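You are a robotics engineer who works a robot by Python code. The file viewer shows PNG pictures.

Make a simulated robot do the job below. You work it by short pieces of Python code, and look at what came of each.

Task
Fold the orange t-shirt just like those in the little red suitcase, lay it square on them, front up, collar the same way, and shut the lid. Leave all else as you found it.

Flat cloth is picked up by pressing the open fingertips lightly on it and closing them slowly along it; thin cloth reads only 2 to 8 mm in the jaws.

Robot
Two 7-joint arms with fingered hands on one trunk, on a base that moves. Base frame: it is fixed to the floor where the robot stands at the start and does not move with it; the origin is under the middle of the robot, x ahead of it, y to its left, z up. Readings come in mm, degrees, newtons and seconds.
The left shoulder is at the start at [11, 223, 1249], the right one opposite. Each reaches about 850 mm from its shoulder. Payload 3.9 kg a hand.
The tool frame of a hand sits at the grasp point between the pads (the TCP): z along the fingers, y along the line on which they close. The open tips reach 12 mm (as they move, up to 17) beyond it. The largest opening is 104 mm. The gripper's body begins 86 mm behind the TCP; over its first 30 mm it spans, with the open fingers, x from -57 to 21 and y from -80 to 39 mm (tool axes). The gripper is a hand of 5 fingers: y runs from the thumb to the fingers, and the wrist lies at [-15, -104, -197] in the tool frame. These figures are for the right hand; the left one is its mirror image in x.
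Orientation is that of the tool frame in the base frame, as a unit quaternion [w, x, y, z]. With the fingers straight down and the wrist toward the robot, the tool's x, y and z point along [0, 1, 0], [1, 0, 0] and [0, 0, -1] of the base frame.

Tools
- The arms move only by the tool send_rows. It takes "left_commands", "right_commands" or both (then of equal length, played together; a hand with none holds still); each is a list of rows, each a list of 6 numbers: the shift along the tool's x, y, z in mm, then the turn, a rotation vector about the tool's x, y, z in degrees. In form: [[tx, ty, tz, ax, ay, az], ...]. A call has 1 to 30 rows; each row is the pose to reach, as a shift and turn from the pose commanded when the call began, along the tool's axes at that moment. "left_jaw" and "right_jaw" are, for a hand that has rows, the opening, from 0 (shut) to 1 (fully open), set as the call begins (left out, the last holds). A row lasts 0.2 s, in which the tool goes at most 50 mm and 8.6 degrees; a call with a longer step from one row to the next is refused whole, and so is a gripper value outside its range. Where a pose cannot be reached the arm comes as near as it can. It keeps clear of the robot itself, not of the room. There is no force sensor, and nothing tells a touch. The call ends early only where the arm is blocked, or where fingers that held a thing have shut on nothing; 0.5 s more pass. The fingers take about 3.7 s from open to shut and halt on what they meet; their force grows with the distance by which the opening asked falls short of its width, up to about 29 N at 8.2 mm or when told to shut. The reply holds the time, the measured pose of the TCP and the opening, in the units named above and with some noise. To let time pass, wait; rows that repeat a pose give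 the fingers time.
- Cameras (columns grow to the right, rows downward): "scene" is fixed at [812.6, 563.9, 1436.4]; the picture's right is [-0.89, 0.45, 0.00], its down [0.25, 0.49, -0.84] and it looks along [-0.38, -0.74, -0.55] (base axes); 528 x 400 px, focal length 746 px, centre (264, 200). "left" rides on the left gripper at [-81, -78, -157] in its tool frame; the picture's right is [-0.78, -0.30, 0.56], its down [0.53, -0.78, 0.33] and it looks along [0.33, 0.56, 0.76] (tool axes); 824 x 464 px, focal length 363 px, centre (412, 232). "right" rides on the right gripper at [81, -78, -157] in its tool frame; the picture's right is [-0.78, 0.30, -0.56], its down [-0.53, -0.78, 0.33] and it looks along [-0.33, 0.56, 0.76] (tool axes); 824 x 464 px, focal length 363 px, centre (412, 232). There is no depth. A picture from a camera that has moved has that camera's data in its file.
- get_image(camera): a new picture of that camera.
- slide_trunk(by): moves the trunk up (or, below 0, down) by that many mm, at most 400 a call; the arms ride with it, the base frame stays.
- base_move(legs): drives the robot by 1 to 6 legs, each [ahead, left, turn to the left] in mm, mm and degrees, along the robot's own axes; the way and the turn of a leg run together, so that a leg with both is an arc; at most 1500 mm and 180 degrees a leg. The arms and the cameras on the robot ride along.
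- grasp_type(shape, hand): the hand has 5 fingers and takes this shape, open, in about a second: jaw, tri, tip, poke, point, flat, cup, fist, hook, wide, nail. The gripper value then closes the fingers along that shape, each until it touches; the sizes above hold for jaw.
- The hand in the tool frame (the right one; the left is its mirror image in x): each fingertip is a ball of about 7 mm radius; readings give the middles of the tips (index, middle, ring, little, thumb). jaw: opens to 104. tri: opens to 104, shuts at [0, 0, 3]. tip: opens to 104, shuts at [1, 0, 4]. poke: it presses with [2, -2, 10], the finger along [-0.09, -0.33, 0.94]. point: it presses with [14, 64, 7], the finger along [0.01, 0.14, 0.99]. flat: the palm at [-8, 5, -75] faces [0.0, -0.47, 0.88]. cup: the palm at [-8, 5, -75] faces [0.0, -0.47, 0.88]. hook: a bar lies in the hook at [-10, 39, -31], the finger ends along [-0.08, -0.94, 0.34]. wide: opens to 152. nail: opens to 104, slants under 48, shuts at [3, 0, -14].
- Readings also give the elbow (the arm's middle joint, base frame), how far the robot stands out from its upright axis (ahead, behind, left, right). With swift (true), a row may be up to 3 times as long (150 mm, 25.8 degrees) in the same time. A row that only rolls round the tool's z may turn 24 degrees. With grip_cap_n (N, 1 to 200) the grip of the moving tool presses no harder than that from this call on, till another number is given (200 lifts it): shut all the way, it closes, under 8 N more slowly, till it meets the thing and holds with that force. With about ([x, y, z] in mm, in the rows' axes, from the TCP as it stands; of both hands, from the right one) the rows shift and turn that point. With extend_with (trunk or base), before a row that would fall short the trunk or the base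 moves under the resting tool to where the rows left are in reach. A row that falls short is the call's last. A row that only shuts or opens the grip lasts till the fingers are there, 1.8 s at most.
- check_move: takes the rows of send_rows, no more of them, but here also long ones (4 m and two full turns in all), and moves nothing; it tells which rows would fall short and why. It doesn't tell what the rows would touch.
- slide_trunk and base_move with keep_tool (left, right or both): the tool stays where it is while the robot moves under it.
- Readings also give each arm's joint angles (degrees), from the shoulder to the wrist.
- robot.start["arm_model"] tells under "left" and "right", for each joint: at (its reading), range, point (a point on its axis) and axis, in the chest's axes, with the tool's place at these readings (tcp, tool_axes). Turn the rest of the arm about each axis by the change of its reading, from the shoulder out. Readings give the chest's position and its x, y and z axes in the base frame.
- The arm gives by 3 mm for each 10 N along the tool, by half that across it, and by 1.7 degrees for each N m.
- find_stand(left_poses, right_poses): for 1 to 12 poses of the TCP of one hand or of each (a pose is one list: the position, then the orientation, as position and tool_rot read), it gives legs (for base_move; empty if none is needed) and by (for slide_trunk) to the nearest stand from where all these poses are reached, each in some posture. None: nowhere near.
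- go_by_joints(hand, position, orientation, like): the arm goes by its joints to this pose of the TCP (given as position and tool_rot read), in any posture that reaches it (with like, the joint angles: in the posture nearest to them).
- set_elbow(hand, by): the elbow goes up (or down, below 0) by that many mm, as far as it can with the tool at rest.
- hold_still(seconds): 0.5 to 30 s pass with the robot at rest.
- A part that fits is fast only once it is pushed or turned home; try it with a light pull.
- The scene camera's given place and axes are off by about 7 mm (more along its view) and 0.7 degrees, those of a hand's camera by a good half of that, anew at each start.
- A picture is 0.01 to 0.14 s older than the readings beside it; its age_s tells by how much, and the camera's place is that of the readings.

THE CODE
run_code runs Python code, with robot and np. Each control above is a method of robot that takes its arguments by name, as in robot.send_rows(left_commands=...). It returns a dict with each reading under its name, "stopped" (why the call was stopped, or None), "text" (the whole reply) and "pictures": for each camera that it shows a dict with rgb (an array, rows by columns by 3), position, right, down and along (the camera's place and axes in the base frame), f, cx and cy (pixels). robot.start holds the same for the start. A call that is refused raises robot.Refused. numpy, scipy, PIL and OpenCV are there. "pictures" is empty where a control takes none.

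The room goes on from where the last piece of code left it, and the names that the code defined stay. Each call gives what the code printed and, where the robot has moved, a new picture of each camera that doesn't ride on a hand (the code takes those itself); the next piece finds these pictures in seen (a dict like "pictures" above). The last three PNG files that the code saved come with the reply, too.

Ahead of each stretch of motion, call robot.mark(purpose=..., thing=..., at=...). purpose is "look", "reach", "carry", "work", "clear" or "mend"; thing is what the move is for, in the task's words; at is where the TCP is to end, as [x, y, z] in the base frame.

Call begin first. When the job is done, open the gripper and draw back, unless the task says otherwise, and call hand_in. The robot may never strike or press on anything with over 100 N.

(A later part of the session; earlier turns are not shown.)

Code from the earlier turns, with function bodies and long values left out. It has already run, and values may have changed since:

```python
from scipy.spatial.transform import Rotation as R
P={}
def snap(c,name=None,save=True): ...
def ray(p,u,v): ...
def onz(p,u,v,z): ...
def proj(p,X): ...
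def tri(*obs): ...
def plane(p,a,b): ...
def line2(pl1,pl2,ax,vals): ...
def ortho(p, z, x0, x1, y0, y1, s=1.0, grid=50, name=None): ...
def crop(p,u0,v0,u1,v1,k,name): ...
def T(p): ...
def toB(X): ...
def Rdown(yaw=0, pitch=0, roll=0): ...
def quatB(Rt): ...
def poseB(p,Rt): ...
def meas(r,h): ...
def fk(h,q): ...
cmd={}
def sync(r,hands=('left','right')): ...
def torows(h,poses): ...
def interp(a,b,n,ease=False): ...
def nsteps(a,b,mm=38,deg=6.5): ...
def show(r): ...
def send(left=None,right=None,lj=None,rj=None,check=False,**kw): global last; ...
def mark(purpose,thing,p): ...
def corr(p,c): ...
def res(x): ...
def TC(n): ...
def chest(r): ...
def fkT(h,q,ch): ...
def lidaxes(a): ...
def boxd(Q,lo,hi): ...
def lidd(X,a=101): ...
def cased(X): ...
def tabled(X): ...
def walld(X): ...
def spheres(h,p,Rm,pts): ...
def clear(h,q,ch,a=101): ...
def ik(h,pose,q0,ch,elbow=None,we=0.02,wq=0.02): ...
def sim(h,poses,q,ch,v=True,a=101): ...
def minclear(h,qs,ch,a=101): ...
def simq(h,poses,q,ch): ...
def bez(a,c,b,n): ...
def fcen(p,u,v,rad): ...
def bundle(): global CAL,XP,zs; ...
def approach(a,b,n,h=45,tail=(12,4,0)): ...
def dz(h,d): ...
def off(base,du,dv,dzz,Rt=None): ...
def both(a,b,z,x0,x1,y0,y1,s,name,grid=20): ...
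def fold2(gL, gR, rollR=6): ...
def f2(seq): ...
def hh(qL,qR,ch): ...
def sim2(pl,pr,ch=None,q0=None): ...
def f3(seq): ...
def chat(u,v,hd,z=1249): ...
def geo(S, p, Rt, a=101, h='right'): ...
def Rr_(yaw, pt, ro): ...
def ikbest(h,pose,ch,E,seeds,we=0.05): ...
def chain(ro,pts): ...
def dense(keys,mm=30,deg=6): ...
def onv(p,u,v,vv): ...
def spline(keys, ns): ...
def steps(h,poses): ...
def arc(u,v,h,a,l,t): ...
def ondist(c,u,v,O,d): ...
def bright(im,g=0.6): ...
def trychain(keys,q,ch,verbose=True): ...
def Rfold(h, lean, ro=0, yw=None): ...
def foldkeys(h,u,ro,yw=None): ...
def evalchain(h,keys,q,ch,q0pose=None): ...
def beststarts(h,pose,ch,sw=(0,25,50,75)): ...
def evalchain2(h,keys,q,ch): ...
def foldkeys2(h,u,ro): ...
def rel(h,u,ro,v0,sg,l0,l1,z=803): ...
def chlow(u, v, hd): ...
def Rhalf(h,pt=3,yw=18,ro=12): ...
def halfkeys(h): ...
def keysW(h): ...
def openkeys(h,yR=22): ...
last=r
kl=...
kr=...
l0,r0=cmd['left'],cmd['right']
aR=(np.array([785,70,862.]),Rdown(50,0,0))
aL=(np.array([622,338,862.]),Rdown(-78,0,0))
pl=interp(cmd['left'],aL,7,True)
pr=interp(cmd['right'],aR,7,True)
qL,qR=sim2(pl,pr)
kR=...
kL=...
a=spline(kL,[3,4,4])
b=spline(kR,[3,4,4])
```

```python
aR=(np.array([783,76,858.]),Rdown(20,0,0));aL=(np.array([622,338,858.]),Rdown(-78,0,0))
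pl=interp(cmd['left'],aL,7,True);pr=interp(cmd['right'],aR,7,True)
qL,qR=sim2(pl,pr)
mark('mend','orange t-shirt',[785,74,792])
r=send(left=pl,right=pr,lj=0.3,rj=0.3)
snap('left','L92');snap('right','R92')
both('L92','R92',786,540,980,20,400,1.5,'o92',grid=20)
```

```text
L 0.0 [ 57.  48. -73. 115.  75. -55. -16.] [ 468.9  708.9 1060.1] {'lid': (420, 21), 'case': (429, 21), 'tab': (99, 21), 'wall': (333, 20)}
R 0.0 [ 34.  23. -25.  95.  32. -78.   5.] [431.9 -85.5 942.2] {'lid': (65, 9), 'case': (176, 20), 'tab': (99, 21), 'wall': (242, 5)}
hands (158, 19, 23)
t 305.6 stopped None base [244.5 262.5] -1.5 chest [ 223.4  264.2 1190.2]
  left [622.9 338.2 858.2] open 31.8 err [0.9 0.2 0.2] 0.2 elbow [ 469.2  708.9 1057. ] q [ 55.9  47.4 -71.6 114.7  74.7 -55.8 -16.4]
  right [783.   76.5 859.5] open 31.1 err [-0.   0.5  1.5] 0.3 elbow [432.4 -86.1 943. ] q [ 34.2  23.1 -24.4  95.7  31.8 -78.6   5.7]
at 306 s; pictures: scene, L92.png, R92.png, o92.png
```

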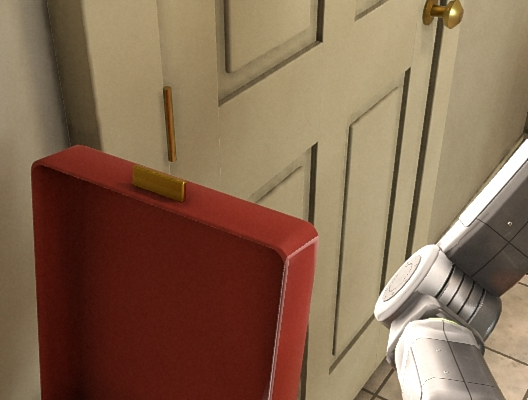

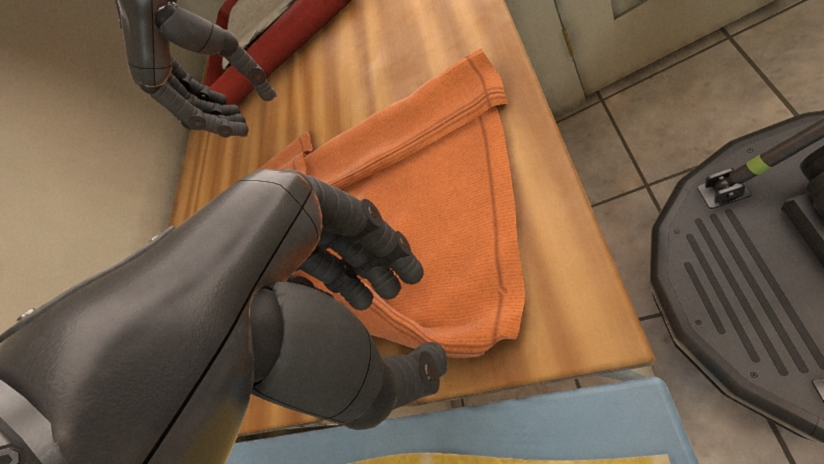

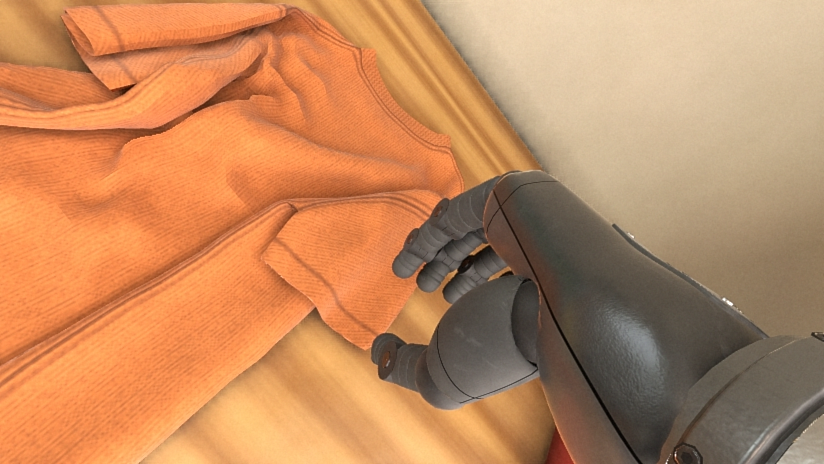

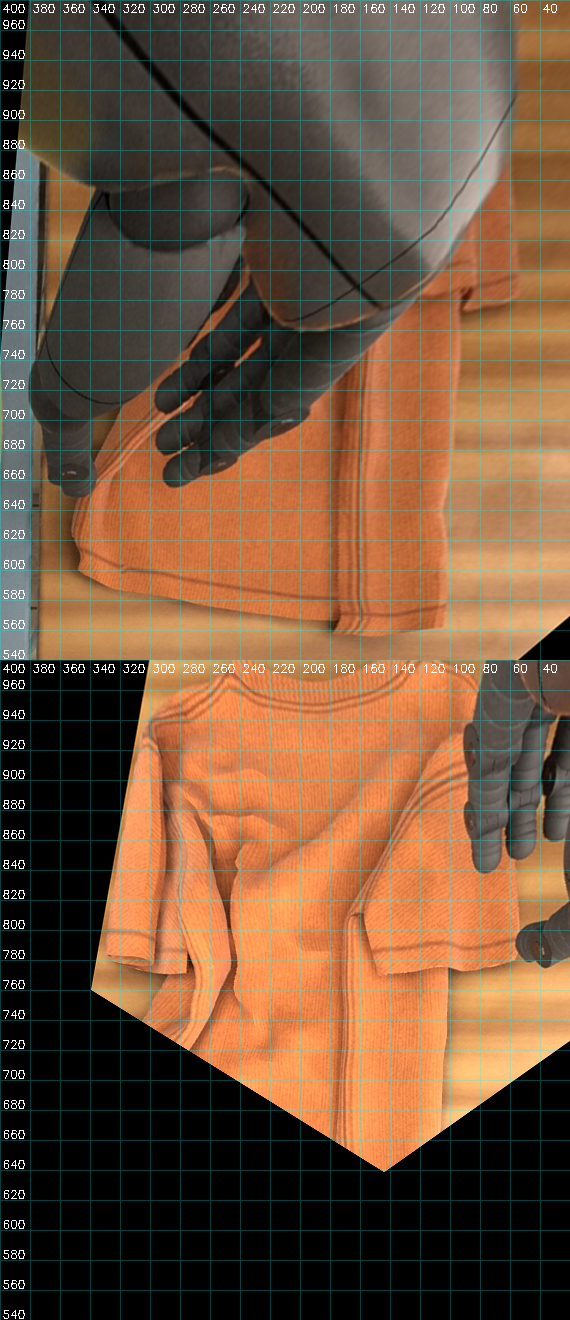

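```python
CH=chest(last)
gR=(np.array([786,72,790.5]),Rdown(20,2,0));gL=(np.array([616,341,791.]),Rdown(-84,2,0))
pl=interp(cmd['left'],off(gL,0,0,22),2)+[off(gL,0,0,9),off(gL,0,0,3),gL];pr=interp(cmd['right'],off(gR,0,0,22),2)+[off(gR,0,0,9),off(gR,0,0,3),gR]
r=send(left=pl,right=pr)
r=send(left=[gL]*2,right=[gR]*2,lj=0,rj=0,grip_cap_n=18)
snap('left','L93');snap('right','R93')
```

```text
t 307.1 stopped None base [244.5 262.5] -1.5 chest [ 222.8  264.2 1190.2]
  left [617.  340.6 792.6] open 31.8 err [ 1.  -0.4  1.6] 0.4 elbow [ 457.2  704.3 1035. ] q [ 50.3  46.3 -75.2 107.   78.6 -48.  -32.6]
  right [787.   72.1 792.5] open 31.2 err [1.  0.1 2. ] 0.3 elbow [407.1 -81.6 925. ] q [ 28.5  22.6 -25.   89.4  29.7 -65.7   2.4]
t 309.9 stopped None base [244.5 262.6] -1.5 chest [ 222.4  264.2 1190.2]
  left [617.  340.3 793.5] open 0.0 err [ 1.  -0.7  2.5] 0.4 elbow [ 457.2  704.3 1035. ] q [ 50.3  46.3 -75.1 107.1  78.5 -47.9 -32.5]
  right [786.1  72.2 792.8] open 0.0 err [0.1 0.2 2.3] 0.3 elbow [406.6 -82.5 925. ] q [ 28.4  22.6 -25.   89.7  29.7 -65.7   2.4]
at 310 s; pictures: scene, L93.png, R93.png
```

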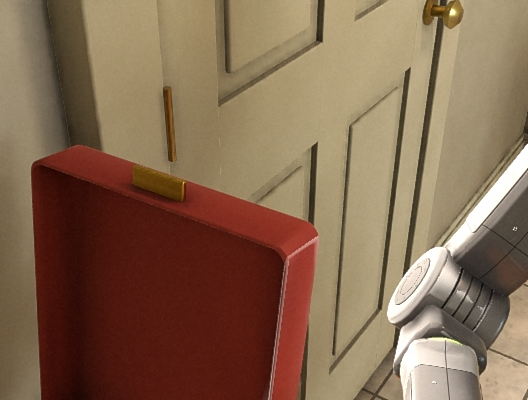

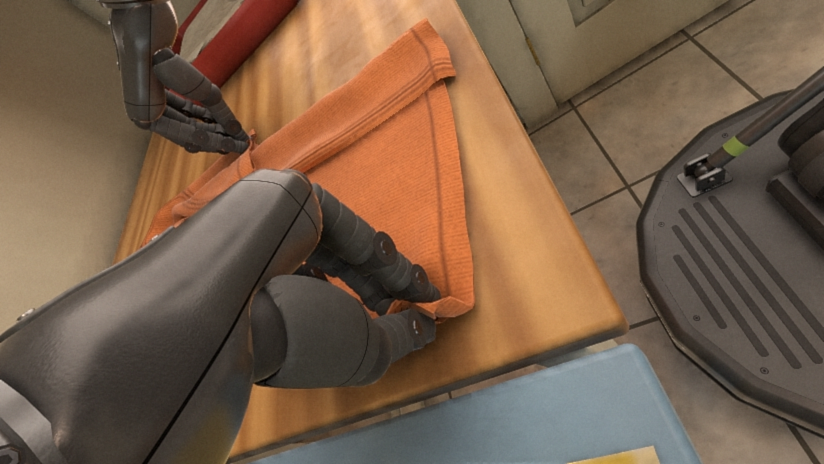

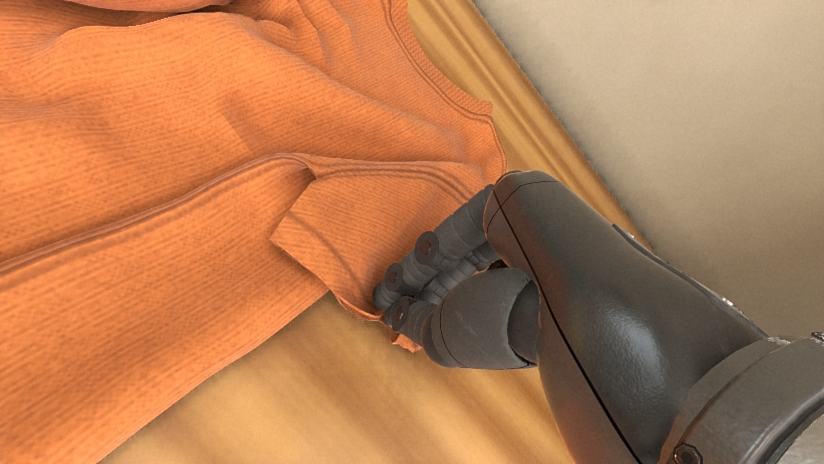

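```python
CH=chest(last)
kR=[gR,(np.array([795,90,835.]),Rdown(24,3,0)),(np.array([838,155,862.]),Rdown(40,8,0)),(np.array([884,236,816.]),Rdown(52,16,0))]
kL=[gL,(np.array([615,328,818.]),Rdown(-85,0,0)),(np.array([612,285,832.]),Rdown(-88,-4,0)),(np.array([608,240,803.]),Rdown(-92,-6,0))]
pl=spline(kL,[3,5,6]);pr=spline(kR,[3,5,6]);print(steps('left',pl),steps('right',pr));sim2(pl,pr)
mark('work','orange t-shirt',pr[-1][0])
r=send(left=pl,right=pr)
snap('left','L94');snap('right','R94')
both('L94','R94',788,540,1000,40,380,1.5,'o94',grid=20)
```

```text
(np.float64(10.4), np.float64(1.1)) (np.float64(18.1), np.float64(3.7))
L 0.0 [ 58.  27. -80. 101.  70. -60. -22.] [ 522.3  607.2 1024.9] {'lid': (318, 20), 'case': (319, 20), 'tab': (40, 21), 'wall': (447, 13)}
R 0.0 [ 49.   3. -29.  49.  59. -51. -47.] [509.   22.5 982.9] {'lid': (70, 9), 'case': (160, 15), 'tab': (48, 21), 'wall': (179, 20)}
hands (70, 16, 23)
t 313.4 stopped None base [244.5 262.5] -1.5 chest [ 224.1  264.1 1190.2]
  left [608.3 239.8 803.5] open 0.0 err [ 0.3 -0.2  0.5] 0.1 elbow [ 523.   607.4 1022. ] q [ 57.4  26.4 -79.8 101.3  69.8 -60.8 -21.4]
  right [884.1 236.3 817.8] open 0.0 err [0.1 0.3 1.8] 0.2 elbow [507.9  18.  980. ] q [ 49.    4.4 -29.7  51.4  59.  -50.8 -45.5]
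at 315 s; pictures: scene, L94.png, R94.png, o94.png
```

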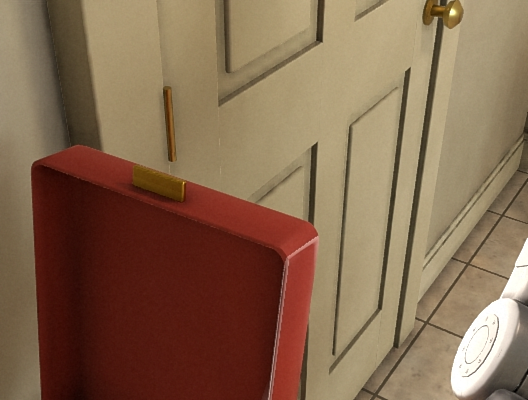

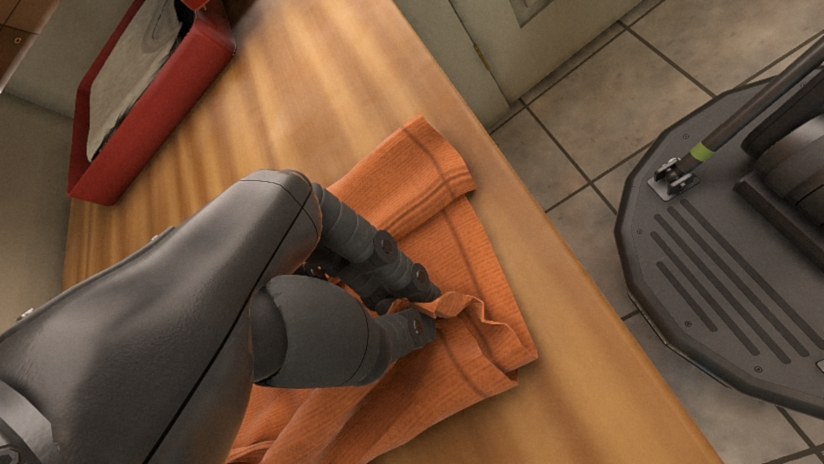

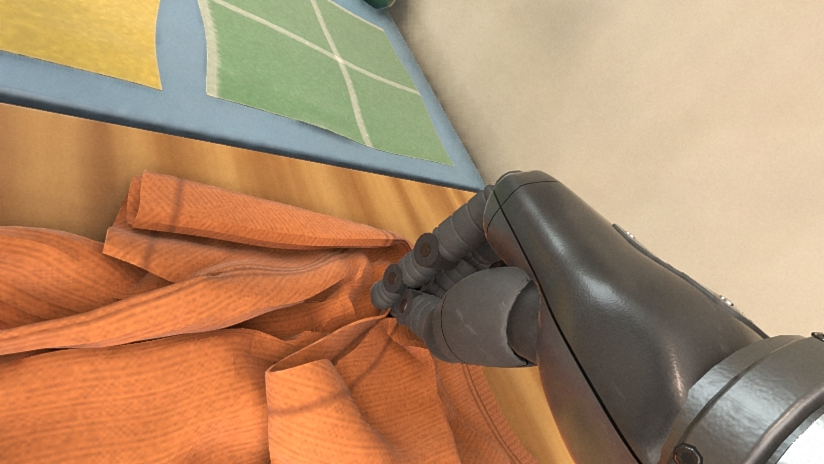

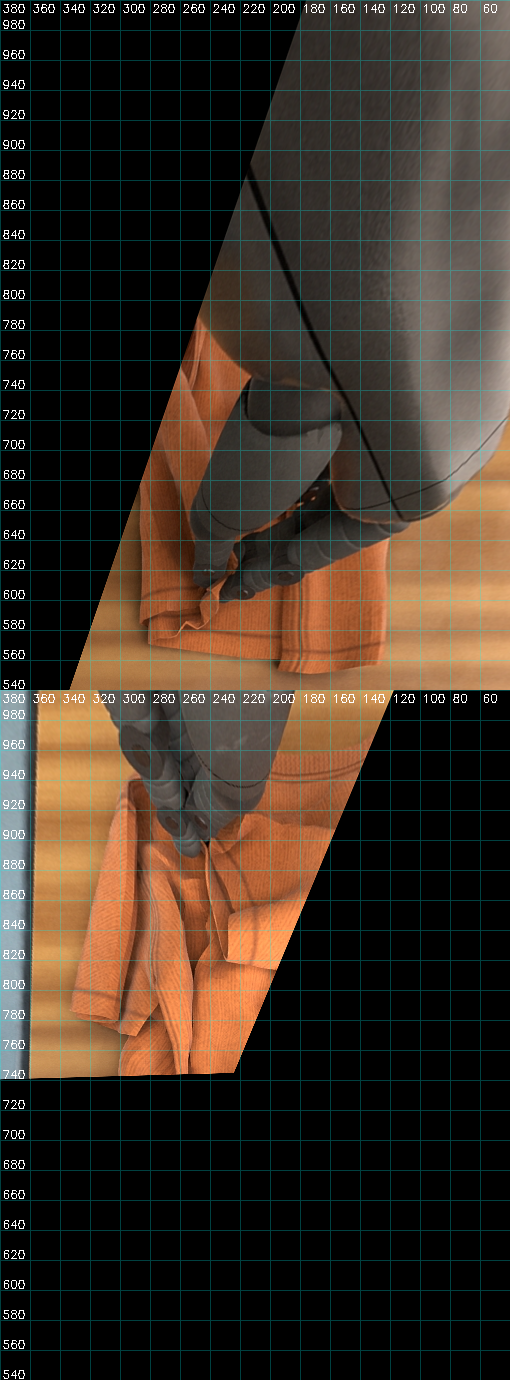

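```python
CH=chest(last)
l0,r0=cmd['left'],cmd['right']
pl=interp(l0,off(l0,-2,-6,1),4);pr=interp(r0,off(r0,6,9,-2),4)
pl+=[off(pl[-1],0,-2,12),off(pl[-1],0,0,34)];pr+=[off(pr[-1],0,2,12),off(pr[-1],-2,0,34)]
pl+=bez(pl[-1],[625,250,890],(np.array([772,318,875.]),Rdown(-30,0,0)),10)
pr+=bez(pr[-1],[875,230,905],(np.array([735,110,915.]),Rdown(22,0,0)),10)
print(steps('left',pl),steps('right',pr));sim2(pl,pr)
```

```text
(np.float64(31.1), np.float64(6.2)) (np.float64(35.3), np.float64(3.4))
L 0.0 [ 59.  31. -66.  97.  44. -66.  32.] [ 519.5  632.3 1039.2] {'lid': (310, 20), 'case': (312, 20), 'tab': (40, 21), 'wall': (287, 20)}
R 0.0 [ 35.  23. -25. 110.  32. -91.  12.] [435.4 -85.2 944.2] {'lid': (85, 8), 'case': (198, 5), 'tab': (58, 22), 'wall': (173, 20)}
hands (54, 15, 23)
at 315 s; pictures: none, as the robot has not moved
```

```python
mark('clear','orange t-shirt',pr[-1][0])
r=send(left=pl,right=pr,lj=0.3,rj=0.3)
snap('left','L95');snap('right','R95')
both('L95','R95',790,640,1020,40,380,1.8,'o95',grid=20)
```

```text
t 319.1 stopped None base [244.5 262.5] -1.5 chest [ 224.1  264.  1189.8]
  left [773.3 317.2 874.8] open 32.2 err [ 1.3 -0.8 -0.2] 0.5 elbow [ 523.5  633.8 1045. ] q [ 60.3  31.4 -67.7  96.6  45.1 -65.3  32.4]
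  right [735.8 109.7 915.7] open 31.4 err [ 0.8 -0.3  0.7] 0.1 elbow [ 439.  -106.3  959. ] q [ 37.4  27.3 -30.  110.2  35.3 -87.8  16.6]
at 319 s; pictures: scene, L95.png, R95.png, o95.png
```

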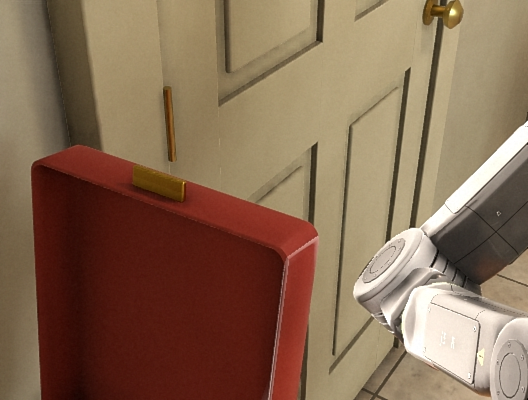

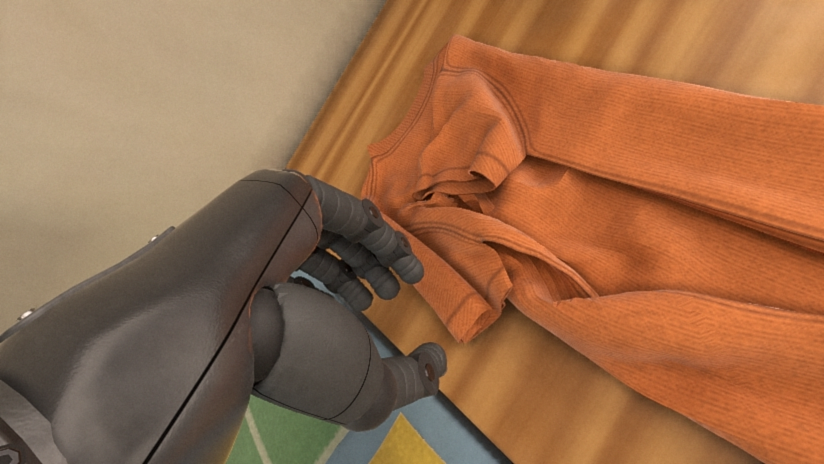

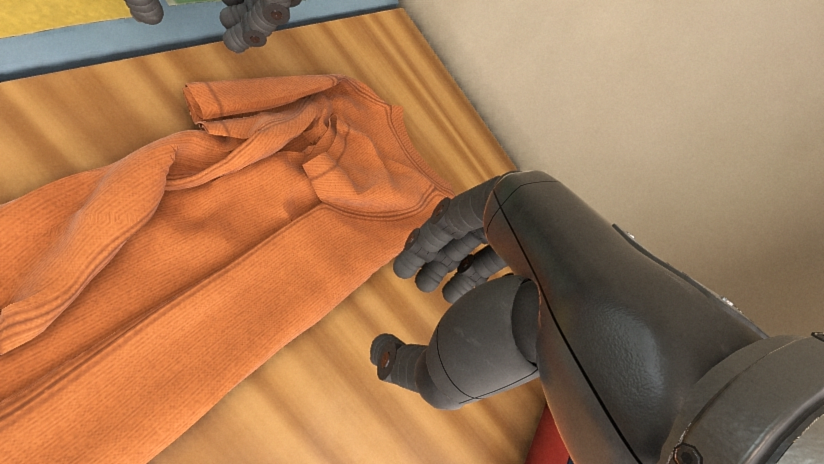

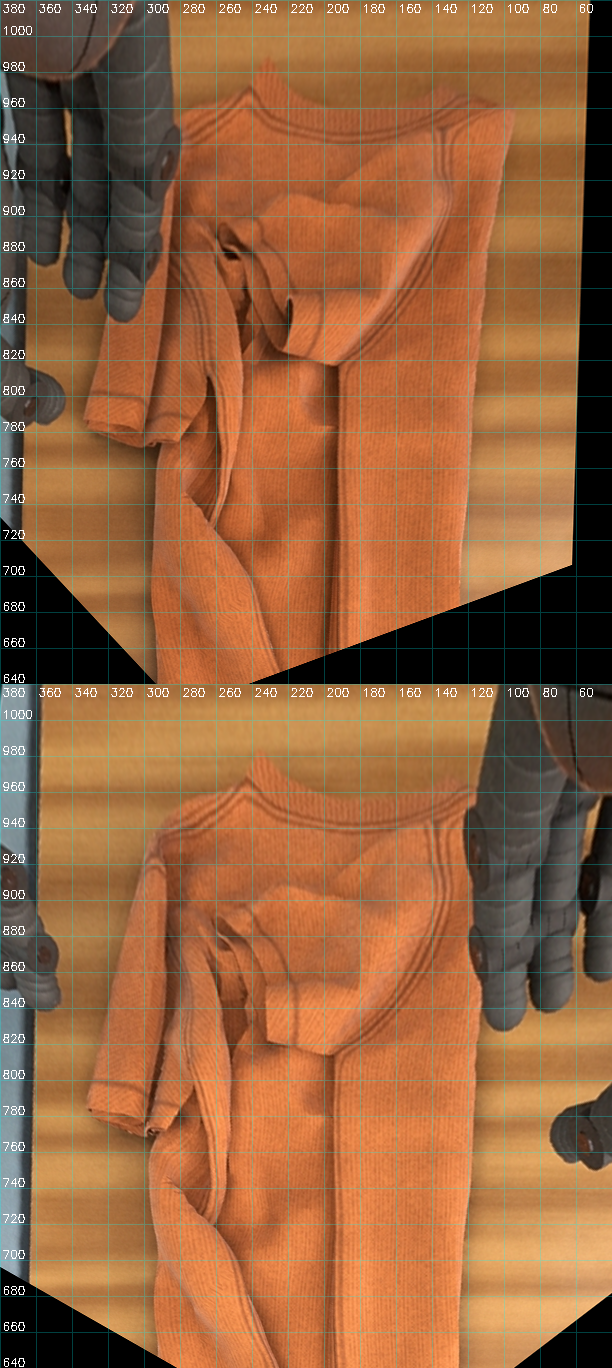

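```python
CH=chest(last)
crop(P['L95'],340,20,560,240,4,'c95')
gL=(np.array([788,314,792.]),Rdown(-16,5,0))
pl=interp(cmd['left'],off(gL,0,0,24),4)+[off(gL,0,0,10),off(gL,0,0,3),gL]
pr=interp(cmd['right'],(np.array([640,25,915.]),Rdown(15,0,0)),7,True)
sim2(pl,pr)
mark('reach','orange t-shirt',gL[0])
r=send(left=pl,right=pr)
r=send(left=[gL]*2,lj=0,grip_cap_n=18)
snap('left','L96');snap('right','R96')
```

```text
L 0.0 [ 50.  27. -69.  90.  22. -60.  51.] [501.  609.2 994.6] {'lid': (362, 23), 'case': (380, 23), 'tab': (35, 21), 'wall': (281, 20)}
R 0.0 [ 18.  43. -16. 130.  40. -88.  23.] [ 339.2 -182.   960.9] {'lid': (69, 10), 'case': (165, 20), 'tab': (132, 5), 'wall': (167, 5)}
hands (85, 23, 23)
t 321.5 stopped None base [244.5 262.5] -1.5 chest [ 222.5  263.1 1189.8]
  left [788.1 311.9 794.1] open 28.9 err [ 0.1 -2.1  2.1] 0.4 elbow [502.4 607.9 994. ] q [ 50.   26.2 -68.2  89.8  22.9 -60.4  49.9]
  right [640.1  25.4 915.9] open 31.4 err [0.1 0.4 0.9] 0.3 elbow [ 339.5 -182.2  963. ] q [ 18.5  43.1 -15.8 130.5  40.2 -88.3  23.4]
t 324.0 stopped None base [244.5 262.6] -1.5 chest [ 222.6  263.1 1189.8]
  left [789.1 312.8 794.9] open 0.0 err [ 1.1 -1.2  2.9] 0.3 elbow [501.6 608.4 994. ] q [ 49.9  26.4 -68.2  90.   22.4 -60.2  50. ]
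  right [640.3  25.5 915.9] open 31.4 err [0.3 0.5 0.9] 0.3 elbow [ 339.5 -182.2  963. ] q [ 18.6  43.1 -15.8 130.5  40.2 -88.3  23.4]
at 324 s; pictures: scene, c95.png, L96.png, R96.png
```

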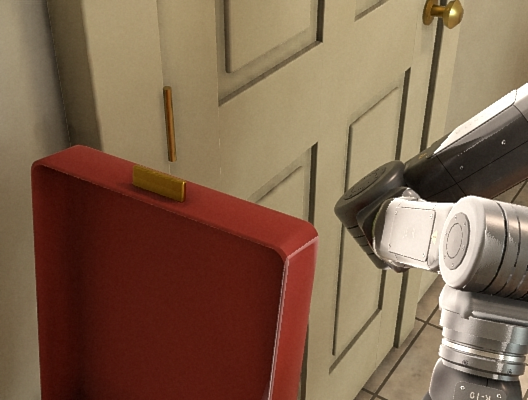

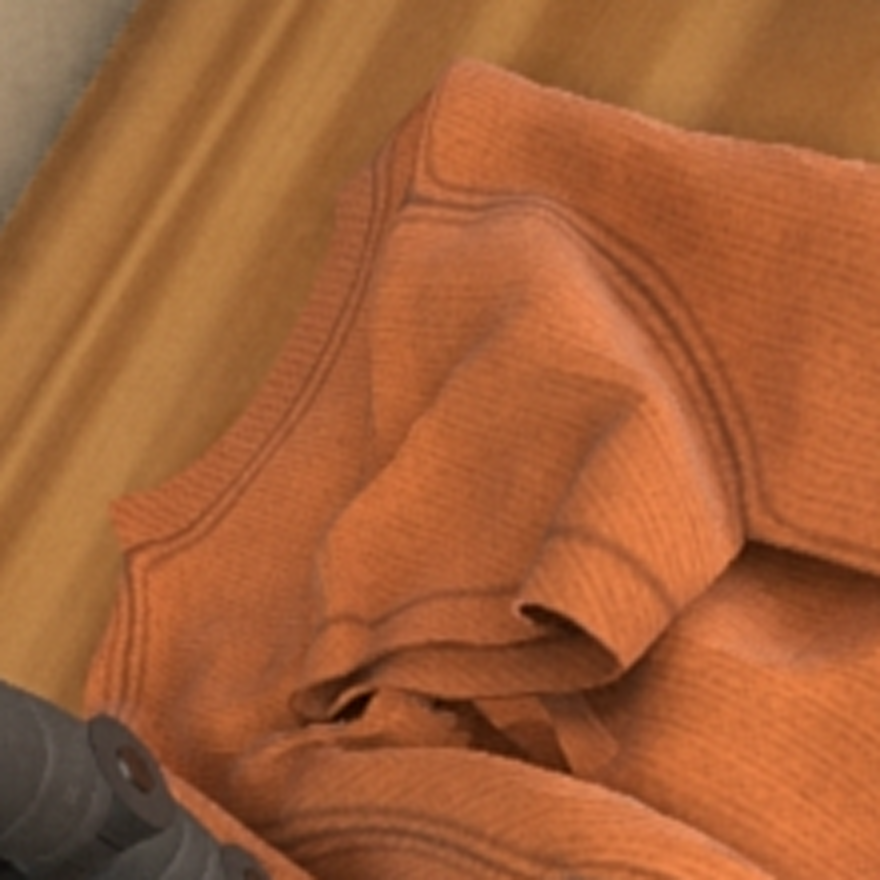

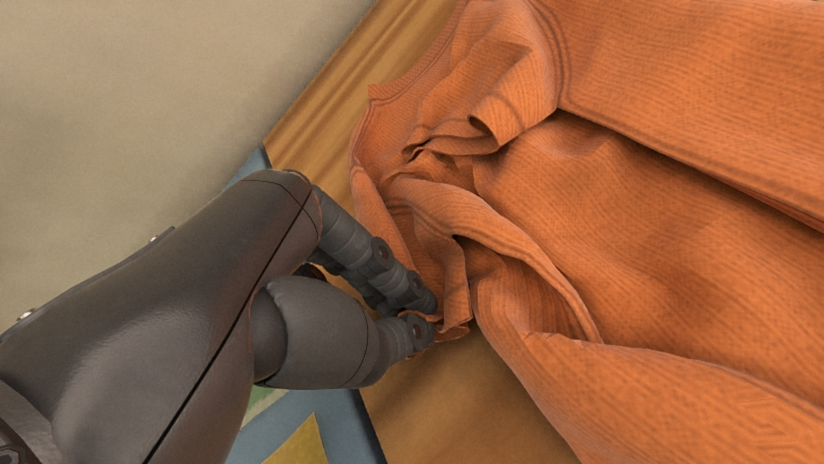

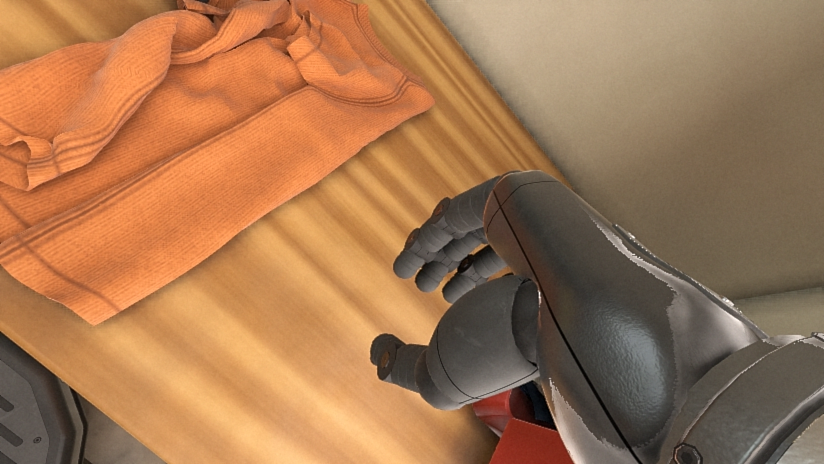

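```python
CH=chest(last)
kL=[gL,(np.array([796,298,838.]),Rdown(-20,6,0)),(np.array([830,225,868.]),Rdown(-28,10,0)),(np.array([860,142,824.]),Rdown(-34,15,0))]
pl=spline(kL,[3,5,6]);sim2(pl,[cmd['right']]*len(pl))
mark('work','orange t-shirt',pl[-1][0])
r=send(left=pl)
snap('left','L97');snap('right','R97')
both('L97','R97',790,540,1020,40,380,1.5,'o97',grid=20)
```

```text
L 0.0 [ 60.   2. -71.  57.  30. -38.  32.] [ 547.7  469.4 1020.9] {'lid': (247, 23), 'case': (238, 21), 'tab': (52, 21), 'wall': (208, 20)}
R 0.0 [ 19.  43. -16. 130.  40. -88.  23.] [ 339.5 -182.8  961.3] {'lid': (69, 12), 'case': (165, 20), 'tab': (156, 21), 'wall': (166, 5)}
hands (65, 23, 21)
t 327.6 stopped None base [244.5 262.5] -1.5 chest [ 223.3  262.4 1190.2]
  left [860.1 140.1 824.1] open 0.0 err [ 0.1 -1.9  0.1] 0.4 elbow [ 549.2  471.  1021. ] q [ 59.5   2.  -71.2  57.8  29.9 -38.2  31.3]
  right [641.1  25.4 915.5] open 31.4 err [1.1 0.4 0.5] 0.3 elbow [ 339.5 -182.2  963. ] q [ 18.6  43.1 -15.9 130.4  40.1 -88.2  23.4]
at 328 s; pictures: scene, L97.png, R97.png, o97.png
```

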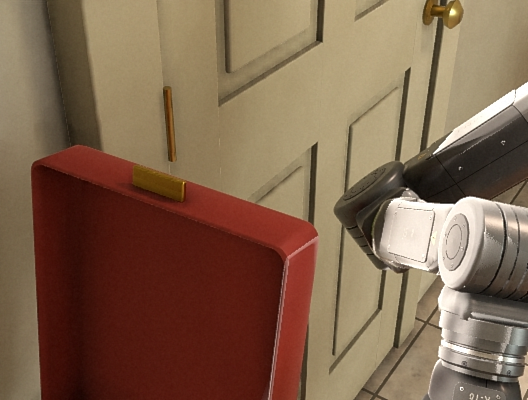

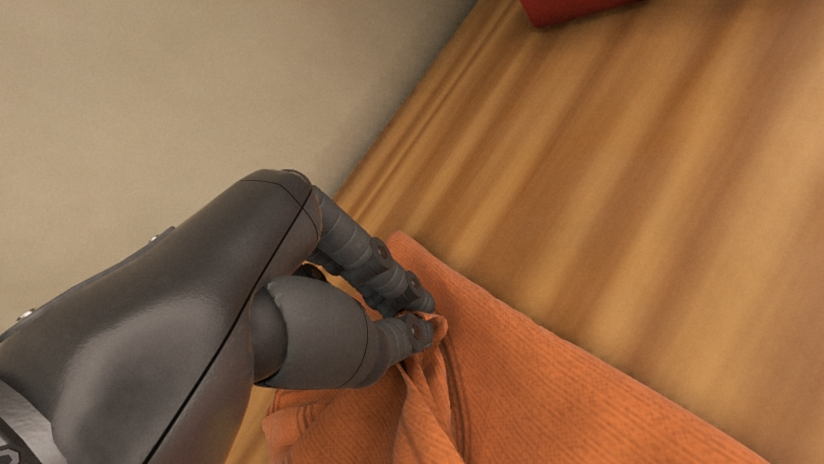

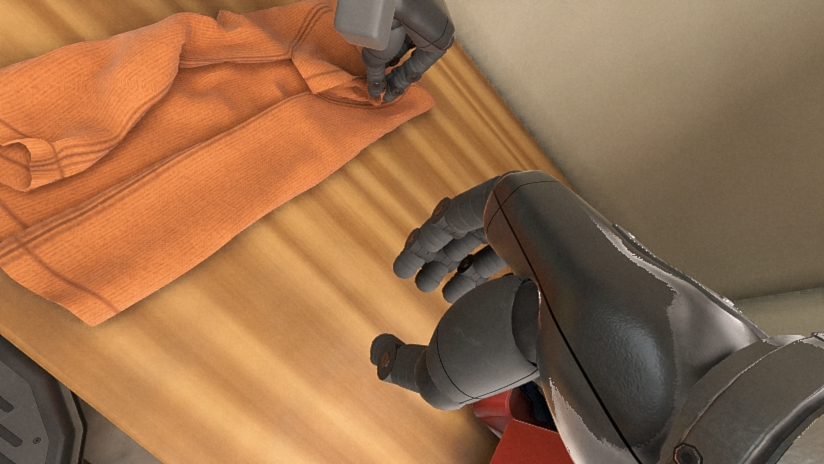

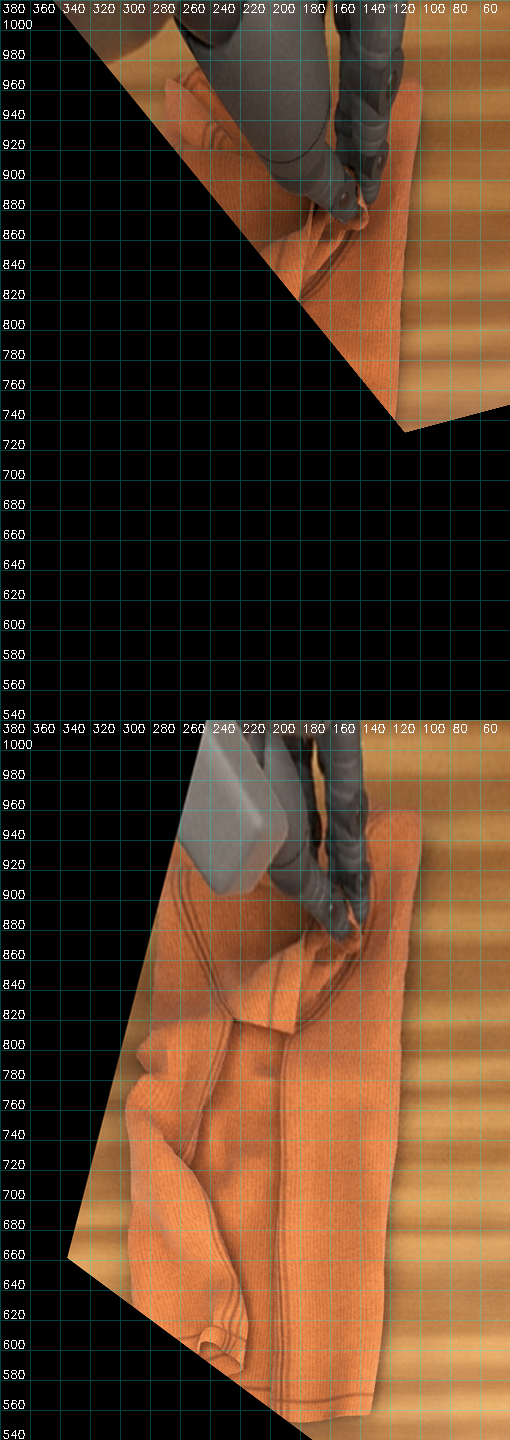

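```python
CH=chest(last)
l0=cmd['left']
pl=interp(l0,off(l0,7,-4,-9),4);pl+=[off(pl[-1],0,0,12),off(pl[-1],0,4,36)]
pl+=bez(pl[-1],[865,190,895],(np.array([870,275,895.]),Rhalf('left',4,14,7)),6)
pr=[cmd['right']]*7+interp(cmd['right'],(np.array([720,70,910.]),Rdown(15,2,0)),5,True)
print(steps('left',pl),steps('right',pr));sim2(pl,pr)
mark('clear','orange t-shirt',pl[-1][0])
r=send(left=pl,right=pr,lj=0.3)
snap('left','L98');snap('right','R98')
both('L98','R98',790,540,1020,40,380,1.5,'o98',grid=20)
```

```text
(np.float64(27.4), np.float64(3.8)) (np.float64(22.8), np.float64(0.5))
L 0.0 [ 64.  17. -63.  73.  39. -62.  41.] [ 555.5  555.1 1050.7] {'lid': (244, 23), 'case': (233, 21), 'tab': (60, 22), 'wall': (198, 20)}
R 0.0 [ 31.  32. -26. 115.  32. -87.  21.] [ 406.9 -131.2  951.7] {'lid': (66, 10), 'case': (165, 20), 'tab': (139, 5), 'wall': (165, 5)}
hands (63, 23, 21)
t 330.5 stopped None base [244.5 262.6] -1.5 chest [ 224.4  263.3 1188.9]
  left [870.9 273.2 895. ] open 31.7 err [ 0.9 -1.8  0. ] 0.6 elbow [ 558.   556.5 1052.1] q [ 64.9  17.  -64.1  73.6  39.5 -62.   41.2]
  right [721.2  70.1 910.2] open 31.4 err [1.2 0.1 0.2] 0.1 elbow [ 408.1 -131.   953. ] q [ 31.5  32.2 -25.9 115.8  32.9 -86.7  21.2]
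at 331 s; pictures: scene, L98.png, R98.png, o98.png
```

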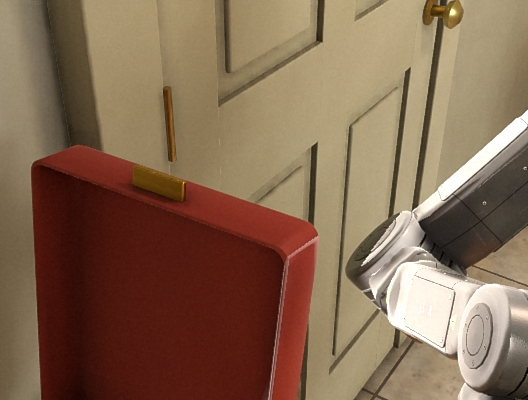

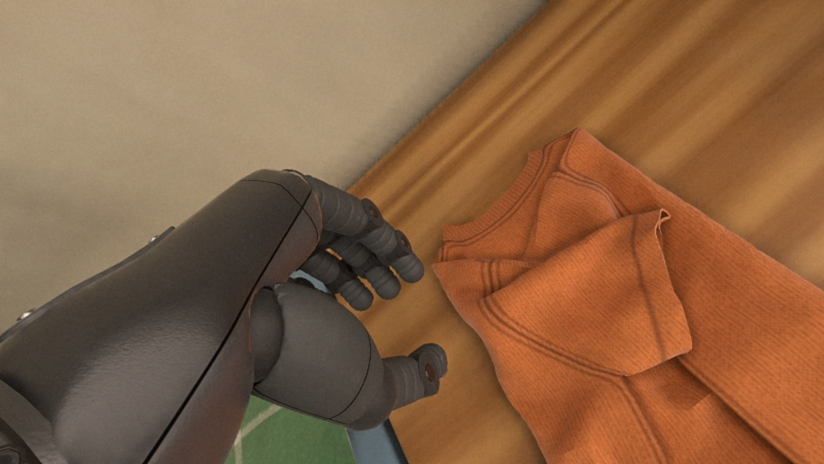

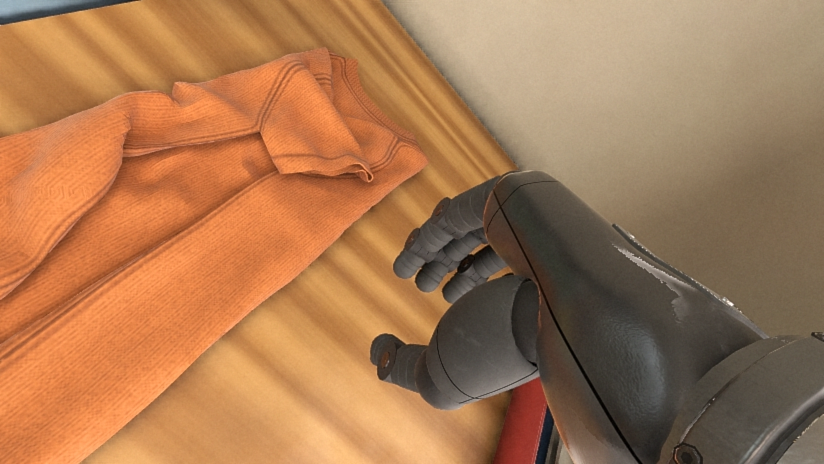

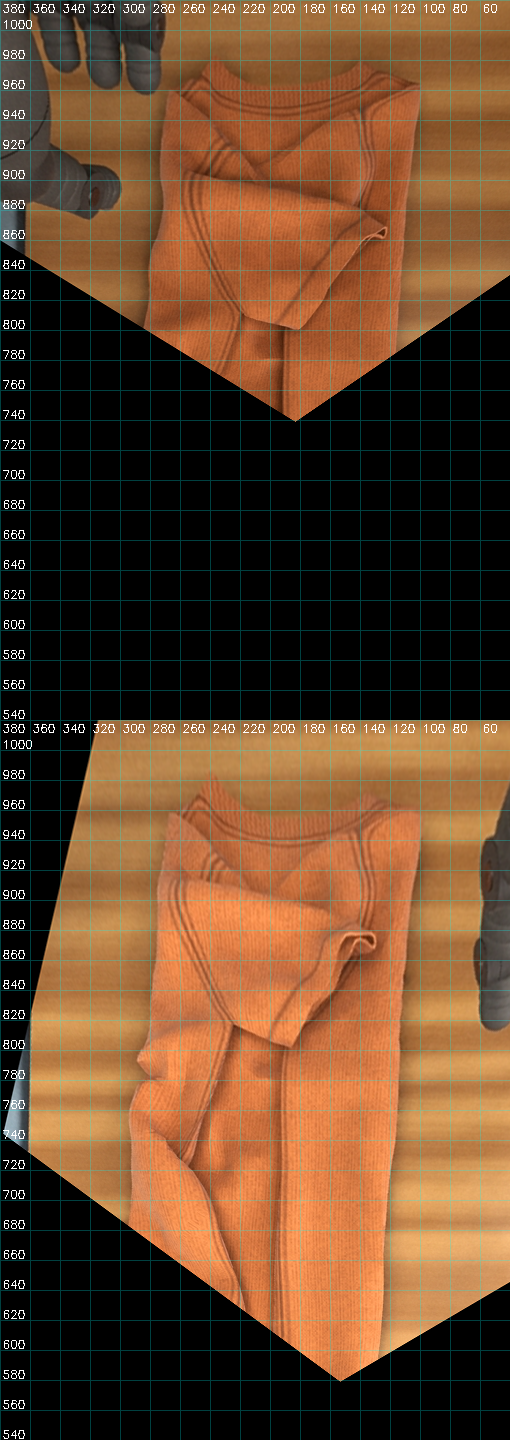

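```python
CH=chest(last)
def closekeys(h):
    v0=250 if h=='left' else 118;v1=v0+17
    Rh=lambda pt:Rhalf(h,pt,17,10)
    return [cmd[h],(np.array([945,v0,870.]),Rh(3)),(np.array([959,v0,797.]),Rh(-3)),(np.array([943,v0,797.]),Rh(-3)),(np.array([960,v0+6,880.]),Rh(10)),(np.array([1030,v1,970.]),Rh(36)),(np.array([940,v1,930.]),Rh(22)),(np.array([840,v1,880.]),Rh(10)),(np.array([758,v1,815.]),Rh(5))]
for dzt in (-55,-90):
    ch=(CH[0]+[-dzt*0.25,0,dzt],R.from_euler('y',-3.0*dzt/55,degrees=True).as_matrix()@CH[1]);print(dzt)
    for h in ('left','right'):
        ks=closekeys(h);q,_=ik(h,ks[0],last[h+'_joint angles'],ch)
        for a,b in zip(ks[:-1],ks[1:]):
            qs,e=simq(h,dense([a,b],50,10),q,ch);q=qs[-1];c=minclear(h,qs,ch)
            print(' ',h,b[0],round(e),q.round(),fkT(h,q,ch)[2][3],c['lid'],c['tab'],c['wall'][0])
print(np.degrees(np.arccos(CH[1][2,2])))
```

```text
-55
  left [945. 250. 870.] 0 [ 75.   6. -59.  47.  50. -56.  23.] [ 595.2  490.6 1033.3] (365, 23) (110, 20) 120
  left [959. 250. 797.] 4 [ 79. -10. -52.   7.  60. -45.  -1.] [ 591.8  403.3 1058.8] (381, 23) (33, 20) 105
  left [943. 250. 797.] 0 [ 74.  -2. -56.  27.  55. -51.  11.] [ 590.7  446.1 1026.5] (378, 23) (32, 20) 118
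  left [960. 256. 880.] 0 [ 74.   7. -57.  51.  44. -52.  25.] [ 591.6  500.9 1023.7] (378, 23) (79, 20) 109
  left [1030.  267.  970.] 0 [ 75.   8. -56.  51.  26. -33.  29.] [ 594.7  505.7 1034.1] (384, 23) (152, 22) 61
  left [940. 267. 930.] 0 [ 69.  16. -57.  74.  31. -54.  36.] [ 577.7  550.1 1005.1] (370, 23) (159, 5) 99
  left [840. 267. 880.] 0 [ 62.  22. -58.  92.  34. -67.  44.] [552.5 582.2 973.6] (349, 23) (125, 20) 168
  left [758. 267. 815.] 0 [ 52.  26. -60. 104.  28. -70.  51.] [515.  604.9 934.3] (341, 23) (57, 20) 255
  right [945. 118. 870.] 0 [ 65.  10. -27.  52.  40. -67.  -1.] [560.2 -18.3 988.7] (45, 5) (80, 5) 120
  right [959. 118. 797.] 0 [ 75.   2. -26.  17.  44. -55. -16.] [ 583.8   27.8 1035.5] (69, 5) (32, 20) 102
  right [943. 118. 797.] 0 [ 67.   6. -27.  35.  42. -61.  -8.] [566.6   5.4 994.6] (77, 5) (32, 20) 118
  right [960. 124. 880.] 0 [ 64.  10. -27.  55.  38. -61.  -2.] [555.7 -17.  979.4] (60, 5) (79, 20) 109
  right [1030.  135.  970.] 0 [ 66.   8. -26.  53.  35. -38.  -8.] [563.8  -6.7 992. ] (60, 5) (135, 5) 61
  right [940. 135. 930.] 0 [ 56.  13. -26.  76.  31. -60.   4.] [531.1 -35.9 946.6] (58, 5) (100, 5) 99
  right [840. 135. 880.] 0 [ 46.  18. -26.  94.  33. -76.  13.] [486.5 -61.2 905.4] (62, 5) (63, 5) 168
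  right [758. 135. 815.] 0 [ 32.  22. -26. 107.  31. -77.  18.] [421.6 -81.2 865.8] (79, 8) (56, 5) 255
-90
  left [945. 250. 870.] 0 [ 79.   7. -58.  53.  50. -61.  26.] [ 606.4  501.4 1007. ] (365, 23) (110, 20) 120
  left [959. 250. 797.] 0 [ 79.  -2. -56.  27.  56. -54.  12.] [ 605.1  446.1 1008.8] (381, 23) (32, 20) 102
  left [943. 250. 797.] 0 [ 76.   2. -57.  40.  53. -57.  18.] [601.7 472.9 990.7] (378, 23) (32, 20) 118
  left [960. 256. 880.] 0 [ 78.   9. -57.  57.  45. -57.  27.] [603.5 511.8 999.6] (378, 23) (79, 20) 109
  left [1030.  267.  970.] 0 [ 80.  10. -57.  56.  28. -38.  30.] [ 606.5  516.2 1011.6] (384, 23) (152, 22) 61
  left [940. 267. 930.] 0 [ 75.  17. -57.  77.  33. -58.  37.] [591.8 556.8 986.7] (370, 23) (140, 5) 99
  left [840. 267. 880.] 0 [ 68.  23. -58.  95.  37. -72.  45.] [569.7 587.4 956.5] (349, 23) (110, 5) 168
  left [758. 267. 815.] 0 [ 58.  27. -61. 108.  32. -75.  54.] [535.6 610.2 916.6] (341, 23) (57, 20) 255
  right [945. 118. 870.] 0 [ 69.  11. -27.  57.  40. -72.   2.] [570.5 -25.5 959. ] (36, 5) (52, 5) 120
  right [959. 118. 797.] 0 [ 72.   6. -27.  35.  42. -64.  -7.] [583.1   5.  977. ] (59, 5) (32, 20) 102
  right [943. 118. 797.] 0 [ 68.   8. -28.  45.  41. -67.  -3.] [571.2  -8.9 953.9] (64, 5) (32, 20) 118
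  right [960. 124. 880.] 0 [ 67.  11. -27.  60.  38. -67.   1.] [566.6 -24.9 950.8] (50, 5) (79, 20) 109
  right [1030.  135.  970.] 0 [ 70.   9. -26.  58.  33. -44.  -5.] [575.2 -13.7 964.3] (51, 5) (107, 5) 61
  right [940. 135. 930.] 0 [ 61.  14. -26.  79.  32. -65.   7.] [546.6 -42.2 923.5] (46, 5) (77, 5) 99
  right [840. 135. 880.] 0 [ 51.  19. -26.  97.  34. -81.  16.] [505.7 -67.5 883. ] (49, 5) (37, 5) 168
  right [758. 135. 815.] 0 [ 37.  23. -26. 111.  33. -82.  21.] [442.6 -88.7 840.8] (71, 8) (25, 5) 255
1.811927138073909
at 331 s; pictures: none, as the robot has not moved
```

```python
mark('reach','orange t-shirt',[958,250,797])
r=robot.slide_trunk(by=-65,keep_tool='both');last=r;sync(r);show(r);CH=chest(r)
RhL=lambda pt:Rhalf('left',pt,17,10);RhR=lambda pt:Rhalf('right',pt,17,10)
gL=(np.array([957,249,795.5]),RhL(-2));gR=(np.array([959,119,795.5]),RhR(-2))
pl=bez(cmd['left'],[950,255,885],off(gL,0,0,24),8)+[off(gL,0,0,10),off(gL,0,0,3),gL]
pr=bez(cmd['right'],[925,125,900],off(gR,0,0,24),8)+[off(gR,0,0,10),off(gR,0,0,3),gR]
print(steps('left',pl),steps('right',pr));sim2(pl,pr)
t=send(left=pl,right=pr,check=True)
```

```text
t 332.0 stopped None base [244.6 262.5] -1.5 chest [ 240.8  262.8 1123.3]
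  left [870.9 272.5 895.7] open 31.7 err [0. 0. 0.] 0.0 elbow [ 582.4  566.4 1009. ] q [ 72.4  18.8 -61.3  81.5  42.3 -71.4  42.9]
  right [721.6  70.3 911.6] open 31.4 err [0. 0. 0.] 0.0 elbow [ 452.6 -130.6  905. ] q [ 41.8  31.6 -22.8 121.5  37.9 -98.8  23.8]
(np.float64(19.4), np.float64(1.0)) (np.float64(50.0), np.float64(1.5))
L 0.0 [ 77.  -5. -56.  20.  58. -48.   7.] [ 596.1  428.9 1032.6] {'lid': (360, 23), 'case': (347, 23), 'tab': (31, 20), 'wall': (105, 20)}
R 0.0 [ 71.   4. -27.  28.  43. -58. -11.] [ 578.7   14.6 1003.5] {'lid': (42, 5), 'case': (140, 5), 'tab': (31, 20), 'wall': (103, 20)}
hands (9, 23, 23)
every row is in reach
at 332 s; pictures: scene
```

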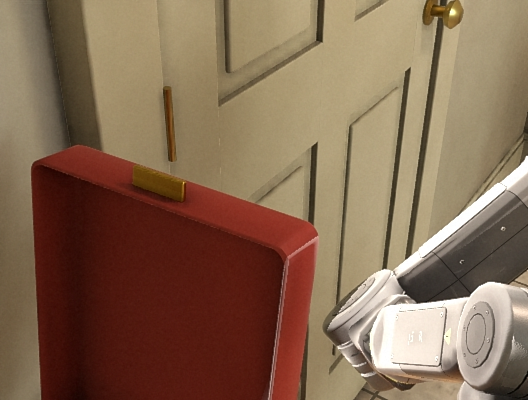

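```python
pl=bez(cmd['left'],[950,265,885],off(gL,0,0,24),10)+[off(gL,0,0,10),off(gL,0,0,3),gL]
pr=bez(cmd['right'],[925,112,900],off(gR,0,0,24),10)+[off(gR,0,0,10),off(gR,0,0,3),gR]
print(steps('left',pl),steps('right',pr));sim2(pl,pr)
r=send(left=pl,right=pr,lj=0.38,rj=0.38)
snap('left','L99');snap('right','R99')
```

```text
(np.float64(15.4), np.float64(0.8)) (np.float64(39.9), np.float64(1.2))
L 0.0 [ 77.  -5. -56.  20.  58. -48.   7.] [ 596.1  428.9 1032.7] {'lid': (361, 23), 'case': (347, 23), 'tab': (31, 20), 'wall': (105, 20)}
R 0.0 [ 71.   4. -27.  28.  43. -58. -11.] [ 578.7   14.6 1003.5] {'lid': (40, 5), 'case': (140, 5), 'tab': (31, 20), 'wall': (103, 20)}
hands (13, 23, 23)
t 335.8 stopped None base [244.5 262.6] -1.5 chest [ 241.4  263.  1123.9]
  left [956.7 250.2 794.9] open 38.9 err [-0.3  1.2 -0.6] 0.2 elbow [ 597.1  443.9 1034. ] q [ 78.   -2.6 -67.   23.9  65.7 -47.3  11.3]
  right [959.8 118.5 794.8] open 39.5 err [ 0.8 -0.5 -0.7] 0.3 elbow [ 576.2   13.6 1001. ] q [ 70.2   4.7 -27.   29.4  42.7 -58.7 -10.7]
at 336 s; pictures: scene, L99.png, R99.png
```

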